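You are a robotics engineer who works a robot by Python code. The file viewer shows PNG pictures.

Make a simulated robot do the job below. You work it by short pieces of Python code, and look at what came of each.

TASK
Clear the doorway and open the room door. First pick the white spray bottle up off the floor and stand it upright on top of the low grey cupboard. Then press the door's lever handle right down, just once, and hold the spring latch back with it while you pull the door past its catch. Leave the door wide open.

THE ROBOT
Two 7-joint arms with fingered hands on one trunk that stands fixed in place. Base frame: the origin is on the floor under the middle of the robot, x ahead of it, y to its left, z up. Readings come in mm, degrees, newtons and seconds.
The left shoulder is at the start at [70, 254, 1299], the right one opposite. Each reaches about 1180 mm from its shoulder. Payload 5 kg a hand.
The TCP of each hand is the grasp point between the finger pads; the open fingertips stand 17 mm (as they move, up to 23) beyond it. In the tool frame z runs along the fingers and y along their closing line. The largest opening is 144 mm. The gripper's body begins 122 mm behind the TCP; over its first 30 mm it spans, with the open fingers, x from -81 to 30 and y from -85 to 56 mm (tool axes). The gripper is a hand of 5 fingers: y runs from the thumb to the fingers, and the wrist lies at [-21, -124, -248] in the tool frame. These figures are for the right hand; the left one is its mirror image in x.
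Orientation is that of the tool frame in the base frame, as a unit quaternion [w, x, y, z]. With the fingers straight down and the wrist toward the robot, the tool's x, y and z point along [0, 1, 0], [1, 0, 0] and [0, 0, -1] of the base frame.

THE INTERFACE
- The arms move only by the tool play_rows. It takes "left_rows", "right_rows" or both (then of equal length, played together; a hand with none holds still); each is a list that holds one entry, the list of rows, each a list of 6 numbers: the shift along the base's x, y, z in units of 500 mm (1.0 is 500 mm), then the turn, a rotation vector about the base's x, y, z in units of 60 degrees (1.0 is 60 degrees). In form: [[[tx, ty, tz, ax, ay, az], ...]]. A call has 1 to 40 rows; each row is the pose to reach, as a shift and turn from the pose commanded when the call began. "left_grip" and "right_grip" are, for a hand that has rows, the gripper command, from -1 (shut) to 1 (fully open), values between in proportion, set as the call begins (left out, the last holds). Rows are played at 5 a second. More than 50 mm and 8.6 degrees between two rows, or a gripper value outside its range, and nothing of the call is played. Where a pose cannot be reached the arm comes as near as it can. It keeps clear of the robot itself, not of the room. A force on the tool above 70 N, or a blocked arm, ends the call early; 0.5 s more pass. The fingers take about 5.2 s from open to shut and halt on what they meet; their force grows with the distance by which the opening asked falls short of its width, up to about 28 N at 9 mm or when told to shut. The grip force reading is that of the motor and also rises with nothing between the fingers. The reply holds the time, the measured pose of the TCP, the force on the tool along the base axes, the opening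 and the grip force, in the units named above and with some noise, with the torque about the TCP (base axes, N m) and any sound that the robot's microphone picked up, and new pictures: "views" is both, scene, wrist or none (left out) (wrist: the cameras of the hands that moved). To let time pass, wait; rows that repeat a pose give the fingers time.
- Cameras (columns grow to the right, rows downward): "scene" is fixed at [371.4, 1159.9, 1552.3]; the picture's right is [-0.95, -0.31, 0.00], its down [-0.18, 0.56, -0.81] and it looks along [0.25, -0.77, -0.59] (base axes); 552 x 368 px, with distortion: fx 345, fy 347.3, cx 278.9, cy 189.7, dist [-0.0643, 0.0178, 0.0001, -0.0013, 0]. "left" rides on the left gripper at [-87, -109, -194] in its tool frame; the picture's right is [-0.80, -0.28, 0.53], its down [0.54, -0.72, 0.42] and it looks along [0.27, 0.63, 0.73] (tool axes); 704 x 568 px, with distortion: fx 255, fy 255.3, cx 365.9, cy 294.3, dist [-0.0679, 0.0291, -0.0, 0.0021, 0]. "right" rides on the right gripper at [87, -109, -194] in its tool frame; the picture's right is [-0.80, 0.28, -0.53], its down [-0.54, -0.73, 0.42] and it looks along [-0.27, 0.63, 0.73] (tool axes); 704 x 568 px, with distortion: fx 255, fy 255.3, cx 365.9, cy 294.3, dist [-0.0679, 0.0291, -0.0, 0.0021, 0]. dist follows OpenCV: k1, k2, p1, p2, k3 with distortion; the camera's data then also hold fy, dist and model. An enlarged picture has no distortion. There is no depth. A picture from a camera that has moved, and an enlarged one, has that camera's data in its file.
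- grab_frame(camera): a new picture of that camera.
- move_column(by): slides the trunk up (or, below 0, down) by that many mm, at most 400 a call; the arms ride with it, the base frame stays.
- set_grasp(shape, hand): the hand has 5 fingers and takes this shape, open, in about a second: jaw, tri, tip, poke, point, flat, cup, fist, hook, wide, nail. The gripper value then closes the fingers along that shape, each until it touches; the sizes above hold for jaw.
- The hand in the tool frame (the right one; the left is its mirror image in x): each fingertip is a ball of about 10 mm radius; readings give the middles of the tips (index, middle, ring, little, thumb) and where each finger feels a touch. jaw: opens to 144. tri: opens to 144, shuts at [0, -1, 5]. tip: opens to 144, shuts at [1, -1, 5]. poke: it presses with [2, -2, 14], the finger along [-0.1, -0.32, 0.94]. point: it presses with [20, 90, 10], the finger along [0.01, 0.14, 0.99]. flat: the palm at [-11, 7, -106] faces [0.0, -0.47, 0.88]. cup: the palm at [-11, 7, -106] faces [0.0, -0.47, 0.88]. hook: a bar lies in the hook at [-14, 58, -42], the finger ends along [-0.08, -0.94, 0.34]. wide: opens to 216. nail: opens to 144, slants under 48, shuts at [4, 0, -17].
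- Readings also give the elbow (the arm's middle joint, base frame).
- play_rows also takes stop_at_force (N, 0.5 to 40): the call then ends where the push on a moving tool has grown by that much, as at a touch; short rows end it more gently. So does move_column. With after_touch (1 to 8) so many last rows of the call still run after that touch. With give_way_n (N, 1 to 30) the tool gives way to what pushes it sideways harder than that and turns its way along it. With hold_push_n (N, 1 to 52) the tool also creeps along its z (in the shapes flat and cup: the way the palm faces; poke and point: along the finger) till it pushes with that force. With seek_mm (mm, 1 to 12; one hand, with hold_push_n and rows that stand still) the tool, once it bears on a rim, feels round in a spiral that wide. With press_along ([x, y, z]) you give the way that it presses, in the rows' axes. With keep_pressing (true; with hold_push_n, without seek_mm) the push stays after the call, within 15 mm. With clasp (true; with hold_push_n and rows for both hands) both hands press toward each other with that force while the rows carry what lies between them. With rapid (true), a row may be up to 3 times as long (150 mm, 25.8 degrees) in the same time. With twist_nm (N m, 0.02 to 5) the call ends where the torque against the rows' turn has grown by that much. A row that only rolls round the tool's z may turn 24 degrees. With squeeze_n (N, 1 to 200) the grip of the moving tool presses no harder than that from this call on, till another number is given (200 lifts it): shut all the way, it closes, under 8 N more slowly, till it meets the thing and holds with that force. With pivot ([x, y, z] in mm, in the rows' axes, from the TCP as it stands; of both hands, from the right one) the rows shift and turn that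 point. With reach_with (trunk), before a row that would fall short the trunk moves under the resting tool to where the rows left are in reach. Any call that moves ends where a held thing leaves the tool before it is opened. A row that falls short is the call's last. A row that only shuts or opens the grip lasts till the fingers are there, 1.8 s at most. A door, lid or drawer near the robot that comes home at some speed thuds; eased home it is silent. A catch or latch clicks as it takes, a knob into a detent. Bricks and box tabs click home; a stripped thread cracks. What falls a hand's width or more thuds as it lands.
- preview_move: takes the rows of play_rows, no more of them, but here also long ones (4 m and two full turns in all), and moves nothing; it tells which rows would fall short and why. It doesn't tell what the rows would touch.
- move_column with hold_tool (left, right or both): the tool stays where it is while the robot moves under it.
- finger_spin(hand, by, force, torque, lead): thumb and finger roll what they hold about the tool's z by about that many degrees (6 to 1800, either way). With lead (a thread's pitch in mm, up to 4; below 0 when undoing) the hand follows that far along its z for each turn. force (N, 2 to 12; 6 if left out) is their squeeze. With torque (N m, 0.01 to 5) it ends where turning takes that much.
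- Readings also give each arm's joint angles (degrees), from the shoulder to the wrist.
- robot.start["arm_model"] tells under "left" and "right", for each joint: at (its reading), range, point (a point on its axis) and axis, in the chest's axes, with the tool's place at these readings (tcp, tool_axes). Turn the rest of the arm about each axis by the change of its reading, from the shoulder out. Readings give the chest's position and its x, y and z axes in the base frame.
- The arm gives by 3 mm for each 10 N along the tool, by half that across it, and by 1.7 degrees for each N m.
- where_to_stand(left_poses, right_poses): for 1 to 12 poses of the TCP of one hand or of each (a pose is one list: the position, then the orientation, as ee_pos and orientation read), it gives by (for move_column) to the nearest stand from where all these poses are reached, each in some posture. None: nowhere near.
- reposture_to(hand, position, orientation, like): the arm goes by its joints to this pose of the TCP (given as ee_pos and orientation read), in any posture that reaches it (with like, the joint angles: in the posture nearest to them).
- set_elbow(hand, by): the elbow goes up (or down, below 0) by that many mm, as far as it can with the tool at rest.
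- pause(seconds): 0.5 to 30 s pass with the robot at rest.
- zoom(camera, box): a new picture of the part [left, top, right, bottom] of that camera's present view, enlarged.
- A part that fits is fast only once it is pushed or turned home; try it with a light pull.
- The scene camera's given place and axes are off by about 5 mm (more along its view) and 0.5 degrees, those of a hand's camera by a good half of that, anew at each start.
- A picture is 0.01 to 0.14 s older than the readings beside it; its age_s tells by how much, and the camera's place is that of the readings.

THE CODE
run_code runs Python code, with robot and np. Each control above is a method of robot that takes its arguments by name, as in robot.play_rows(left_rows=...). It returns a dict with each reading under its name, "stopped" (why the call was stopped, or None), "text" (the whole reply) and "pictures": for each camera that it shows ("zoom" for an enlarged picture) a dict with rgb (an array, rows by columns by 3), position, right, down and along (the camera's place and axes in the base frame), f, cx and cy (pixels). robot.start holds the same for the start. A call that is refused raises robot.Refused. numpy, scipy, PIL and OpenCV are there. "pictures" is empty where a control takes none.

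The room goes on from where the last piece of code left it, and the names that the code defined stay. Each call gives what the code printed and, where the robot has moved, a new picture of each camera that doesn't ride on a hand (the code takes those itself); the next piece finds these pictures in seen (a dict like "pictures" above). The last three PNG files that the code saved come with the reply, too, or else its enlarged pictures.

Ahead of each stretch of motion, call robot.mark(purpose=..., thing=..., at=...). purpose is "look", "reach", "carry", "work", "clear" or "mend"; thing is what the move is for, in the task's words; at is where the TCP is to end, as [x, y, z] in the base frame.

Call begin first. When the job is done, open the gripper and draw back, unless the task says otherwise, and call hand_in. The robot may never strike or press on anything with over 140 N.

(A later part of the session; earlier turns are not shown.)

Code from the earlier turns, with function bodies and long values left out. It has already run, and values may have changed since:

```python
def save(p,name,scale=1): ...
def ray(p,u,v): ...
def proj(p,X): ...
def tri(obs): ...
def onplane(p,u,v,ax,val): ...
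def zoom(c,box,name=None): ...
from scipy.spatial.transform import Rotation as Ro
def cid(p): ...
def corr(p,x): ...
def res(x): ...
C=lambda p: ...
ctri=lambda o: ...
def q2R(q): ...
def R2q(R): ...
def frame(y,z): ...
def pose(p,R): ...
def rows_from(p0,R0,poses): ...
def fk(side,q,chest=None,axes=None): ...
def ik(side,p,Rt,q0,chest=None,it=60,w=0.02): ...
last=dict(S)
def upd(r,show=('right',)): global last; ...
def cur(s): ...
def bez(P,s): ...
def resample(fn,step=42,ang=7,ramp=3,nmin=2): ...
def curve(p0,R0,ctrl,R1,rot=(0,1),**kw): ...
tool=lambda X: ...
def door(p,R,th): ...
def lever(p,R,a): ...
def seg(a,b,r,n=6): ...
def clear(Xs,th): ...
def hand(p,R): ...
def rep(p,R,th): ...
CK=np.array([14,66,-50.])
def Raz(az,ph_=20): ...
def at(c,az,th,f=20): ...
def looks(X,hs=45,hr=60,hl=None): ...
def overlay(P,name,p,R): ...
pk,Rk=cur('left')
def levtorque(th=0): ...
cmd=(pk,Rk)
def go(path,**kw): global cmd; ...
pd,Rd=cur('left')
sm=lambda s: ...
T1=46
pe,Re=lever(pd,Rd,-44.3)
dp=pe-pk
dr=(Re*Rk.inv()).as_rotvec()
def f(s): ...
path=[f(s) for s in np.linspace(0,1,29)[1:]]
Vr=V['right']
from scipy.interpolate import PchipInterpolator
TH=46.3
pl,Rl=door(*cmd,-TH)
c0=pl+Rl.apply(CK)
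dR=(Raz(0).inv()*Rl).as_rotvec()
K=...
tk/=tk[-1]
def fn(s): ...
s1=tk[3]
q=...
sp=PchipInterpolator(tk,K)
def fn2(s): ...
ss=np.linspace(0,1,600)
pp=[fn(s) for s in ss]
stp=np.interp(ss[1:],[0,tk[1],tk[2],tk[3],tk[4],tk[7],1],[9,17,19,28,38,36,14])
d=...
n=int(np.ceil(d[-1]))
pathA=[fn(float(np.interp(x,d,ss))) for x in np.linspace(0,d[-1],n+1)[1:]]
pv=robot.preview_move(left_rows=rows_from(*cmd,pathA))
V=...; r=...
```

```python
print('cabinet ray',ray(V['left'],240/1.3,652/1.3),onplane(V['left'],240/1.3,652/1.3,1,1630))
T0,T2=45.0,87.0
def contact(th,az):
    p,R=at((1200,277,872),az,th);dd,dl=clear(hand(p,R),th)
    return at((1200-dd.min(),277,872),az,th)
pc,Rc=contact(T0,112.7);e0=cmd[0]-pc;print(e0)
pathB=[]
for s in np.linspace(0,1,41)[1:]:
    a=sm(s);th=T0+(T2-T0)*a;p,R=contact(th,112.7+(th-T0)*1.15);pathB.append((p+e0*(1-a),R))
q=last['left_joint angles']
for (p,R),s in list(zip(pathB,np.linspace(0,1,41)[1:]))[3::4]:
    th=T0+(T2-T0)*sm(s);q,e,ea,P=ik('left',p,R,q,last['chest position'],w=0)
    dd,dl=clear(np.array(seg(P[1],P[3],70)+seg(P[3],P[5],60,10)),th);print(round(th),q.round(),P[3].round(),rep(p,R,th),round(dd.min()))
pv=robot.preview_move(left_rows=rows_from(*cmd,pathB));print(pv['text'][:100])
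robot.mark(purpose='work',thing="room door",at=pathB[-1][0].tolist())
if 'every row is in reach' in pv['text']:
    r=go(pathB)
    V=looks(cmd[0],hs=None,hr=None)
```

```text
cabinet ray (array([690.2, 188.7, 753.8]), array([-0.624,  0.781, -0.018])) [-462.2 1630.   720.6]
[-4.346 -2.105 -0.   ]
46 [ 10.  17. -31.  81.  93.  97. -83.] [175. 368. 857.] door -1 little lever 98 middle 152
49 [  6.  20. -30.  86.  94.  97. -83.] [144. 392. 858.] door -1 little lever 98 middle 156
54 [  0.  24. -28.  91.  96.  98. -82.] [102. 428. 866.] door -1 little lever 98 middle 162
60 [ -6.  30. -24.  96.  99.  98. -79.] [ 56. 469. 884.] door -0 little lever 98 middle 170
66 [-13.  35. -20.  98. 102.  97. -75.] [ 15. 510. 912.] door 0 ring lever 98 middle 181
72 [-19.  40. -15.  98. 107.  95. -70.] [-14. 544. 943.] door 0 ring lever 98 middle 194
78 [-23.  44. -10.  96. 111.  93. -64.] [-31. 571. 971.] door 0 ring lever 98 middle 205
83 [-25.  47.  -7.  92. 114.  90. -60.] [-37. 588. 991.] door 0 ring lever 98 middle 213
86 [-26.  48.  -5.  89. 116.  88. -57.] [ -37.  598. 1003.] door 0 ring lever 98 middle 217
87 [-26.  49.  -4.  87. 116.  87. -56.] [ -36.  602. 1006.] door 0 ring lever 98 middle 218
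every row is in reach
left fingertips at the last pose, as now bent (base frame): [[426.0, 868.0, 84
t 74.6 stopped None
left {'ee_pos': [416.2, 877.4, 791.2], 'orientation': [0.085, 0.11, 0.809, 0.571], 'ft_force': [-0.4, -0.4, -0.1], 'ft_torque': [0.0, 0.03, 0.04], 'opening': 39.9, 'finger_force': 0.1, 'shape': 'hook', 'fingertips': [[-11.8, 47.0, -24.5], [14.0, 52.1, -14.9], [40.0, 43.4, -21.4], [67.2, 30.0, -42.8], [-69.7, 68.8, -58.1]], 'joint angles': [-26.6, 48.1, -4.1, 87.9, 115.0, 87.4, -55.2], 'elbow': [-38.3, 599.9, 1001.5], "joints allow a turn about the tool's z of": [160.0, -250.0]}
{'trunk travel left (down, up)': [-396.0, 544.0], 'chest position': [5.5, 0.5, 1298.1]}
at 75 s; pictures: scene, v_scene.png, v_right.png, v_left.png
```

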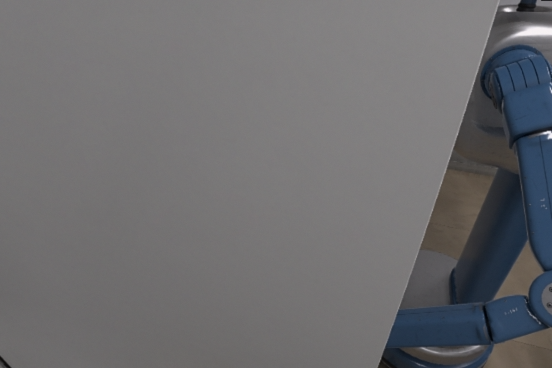

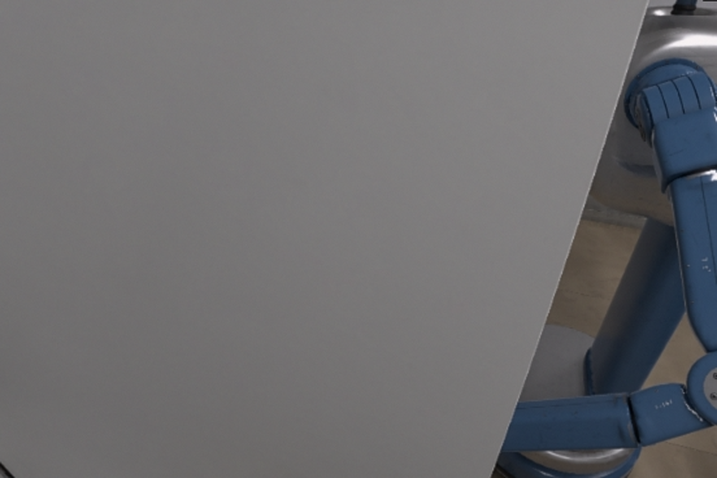

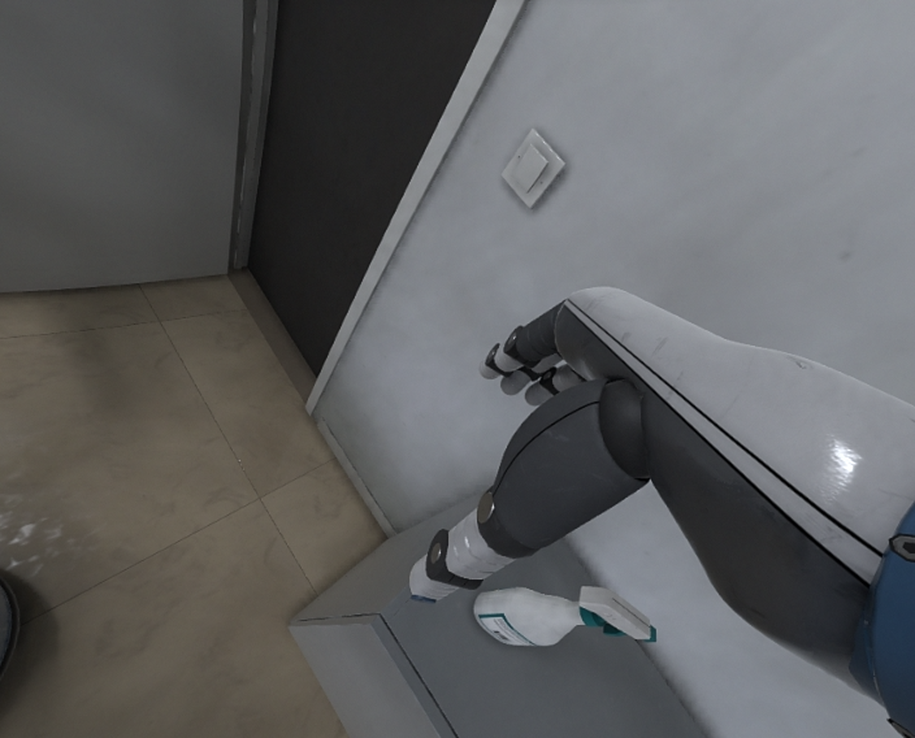

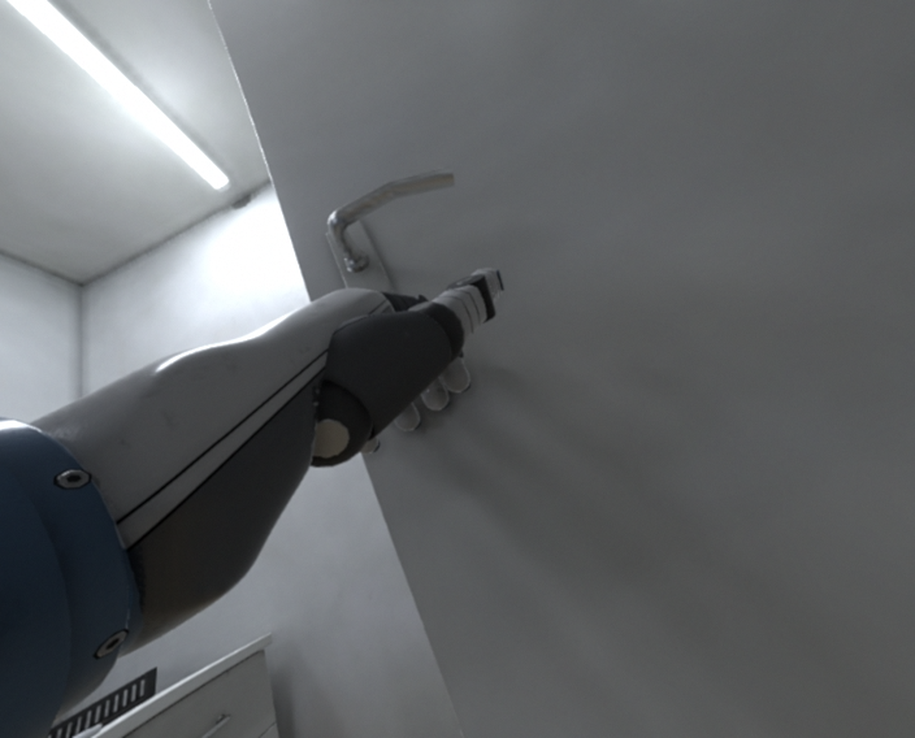

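```python
def dang(P):
    a=onplane(P,227/1.3,274/1.3,2,7);b=onplane(P,2/1.3,292/1.3,2,7);return a,b,np.degrees(np.arctan2(a[0]-b[0],a[1]-b[1]))
print(dang(V['right']));S1=V['scene']['rgb'].astype(float)
end=cmd[0]+[10,-150,0]
path=curve(*cmd,[end],Ro.from_euler('z',-15,degrees=True)*cmd[1],step=35)
pv=robot.preview_move(left_rows=rows_from(*cmd,path));print(pv['text'][:60])
robot.mark(purpose='clear',thing="room door",at=end.tolist())
if 'every row is in reach' in pv['text']:
    r=go(path,left_grip=1)
    V=looks(cmd[0],hs=None,hr=None)
    S2=V['scene']['rgb'].astype(float)
    for s in (S1,S2): print([int(np.argmin(np.diff(s[row,380:520].mean(1))))+380 for row in (150,180,200)])
    print('bottle expected',proj(V['right'],[[834.5,-600.9,800],[834.5,-600.9,1071]])*1.3)
```

```text
(array([1106. ,  938.5,    7. ]), array([501.3, 898.3,   7. ]), np.float64(86.19661620196831))
every row is in reach
left fingertips at the last pose, as n
t 76.6 stopped None
left {'ee_pos': [424.5, 726.1, 792.6], 'orientation': [0.156, 0.215, 0.787, 0.556], 'ft_force': [0.1, 0.6, -0.1], 'ft_torque': [0.02, 0.03, 0.0], 'opening': 39.9, 'finger_force': 0.1, 'shape': 'hook', 'fingertips': [[-11.8, 47.0, -24.5], [14.0, 52.1, -14.9], [40.0, 43.4, -21.4], [67.2, 30.0, -42.8], [-69.7, 68.8, -58.1]], 'joint angles': [-33.1, 47.6, -11.1, 101.6, 105.2, 89.7, -55.8], 'elbow': [-76.0, 593.8, 1012.8], "joints allow a turn about the tool's z of": [160.0, -170.0]}
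{'trunk travel left (down, up)': [-396.0, 544.0], 'chest position': [5.2, 0.1, 1298.4]}
[452, 442, 435]
[451, 442, 435]
bottle expected [[491.633 619.886]
 [624.105 612.673]]
at 77 s; pictures: scene, v_scene.png, v_right.png, v_left.png
```

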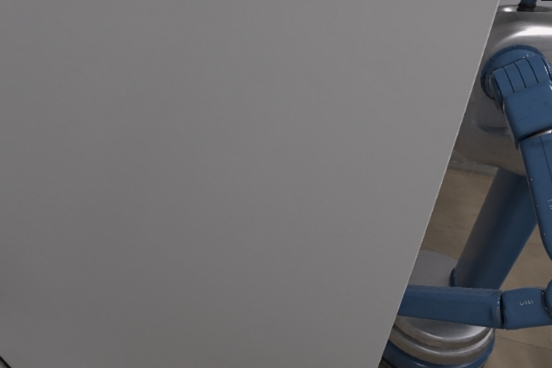

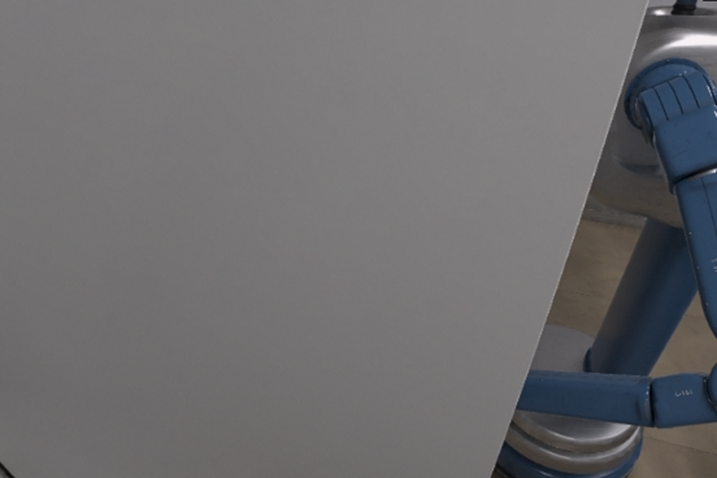

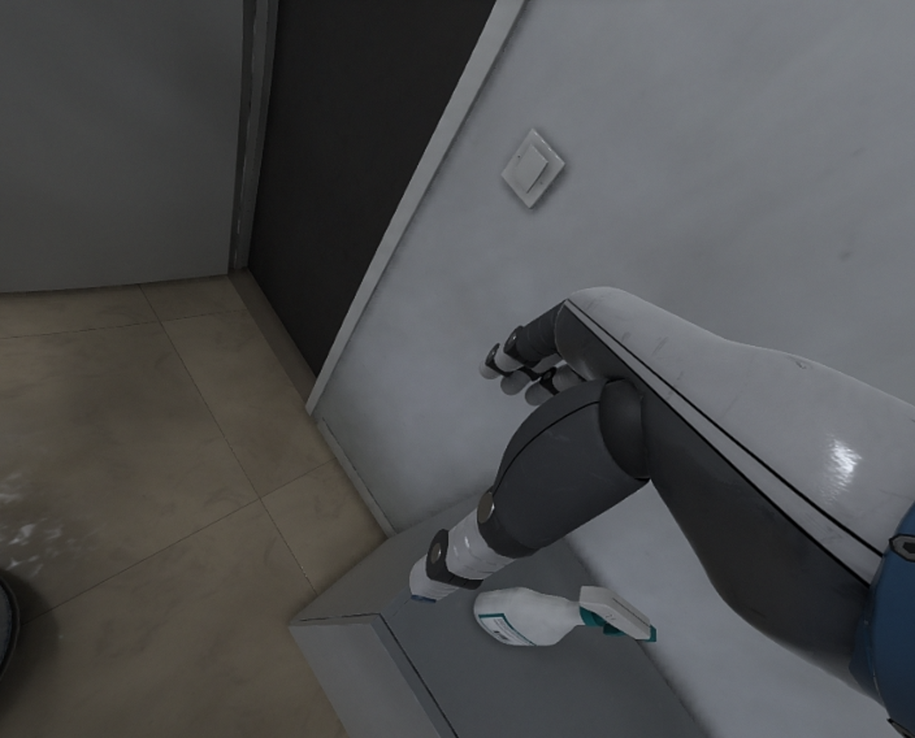

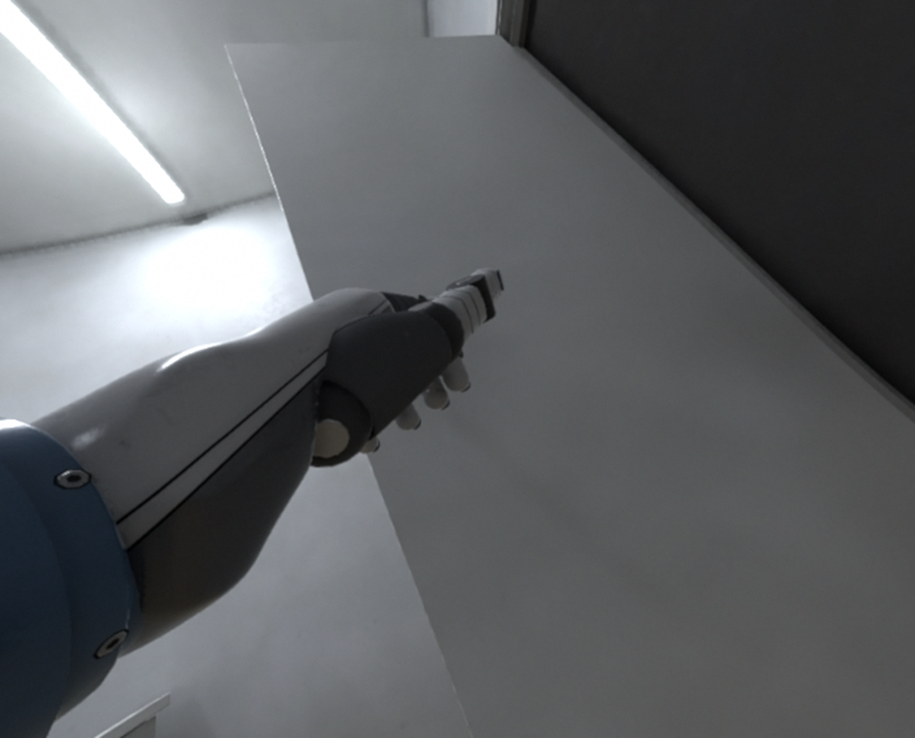

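Request:
hand_in()

```text
Handed in.
```

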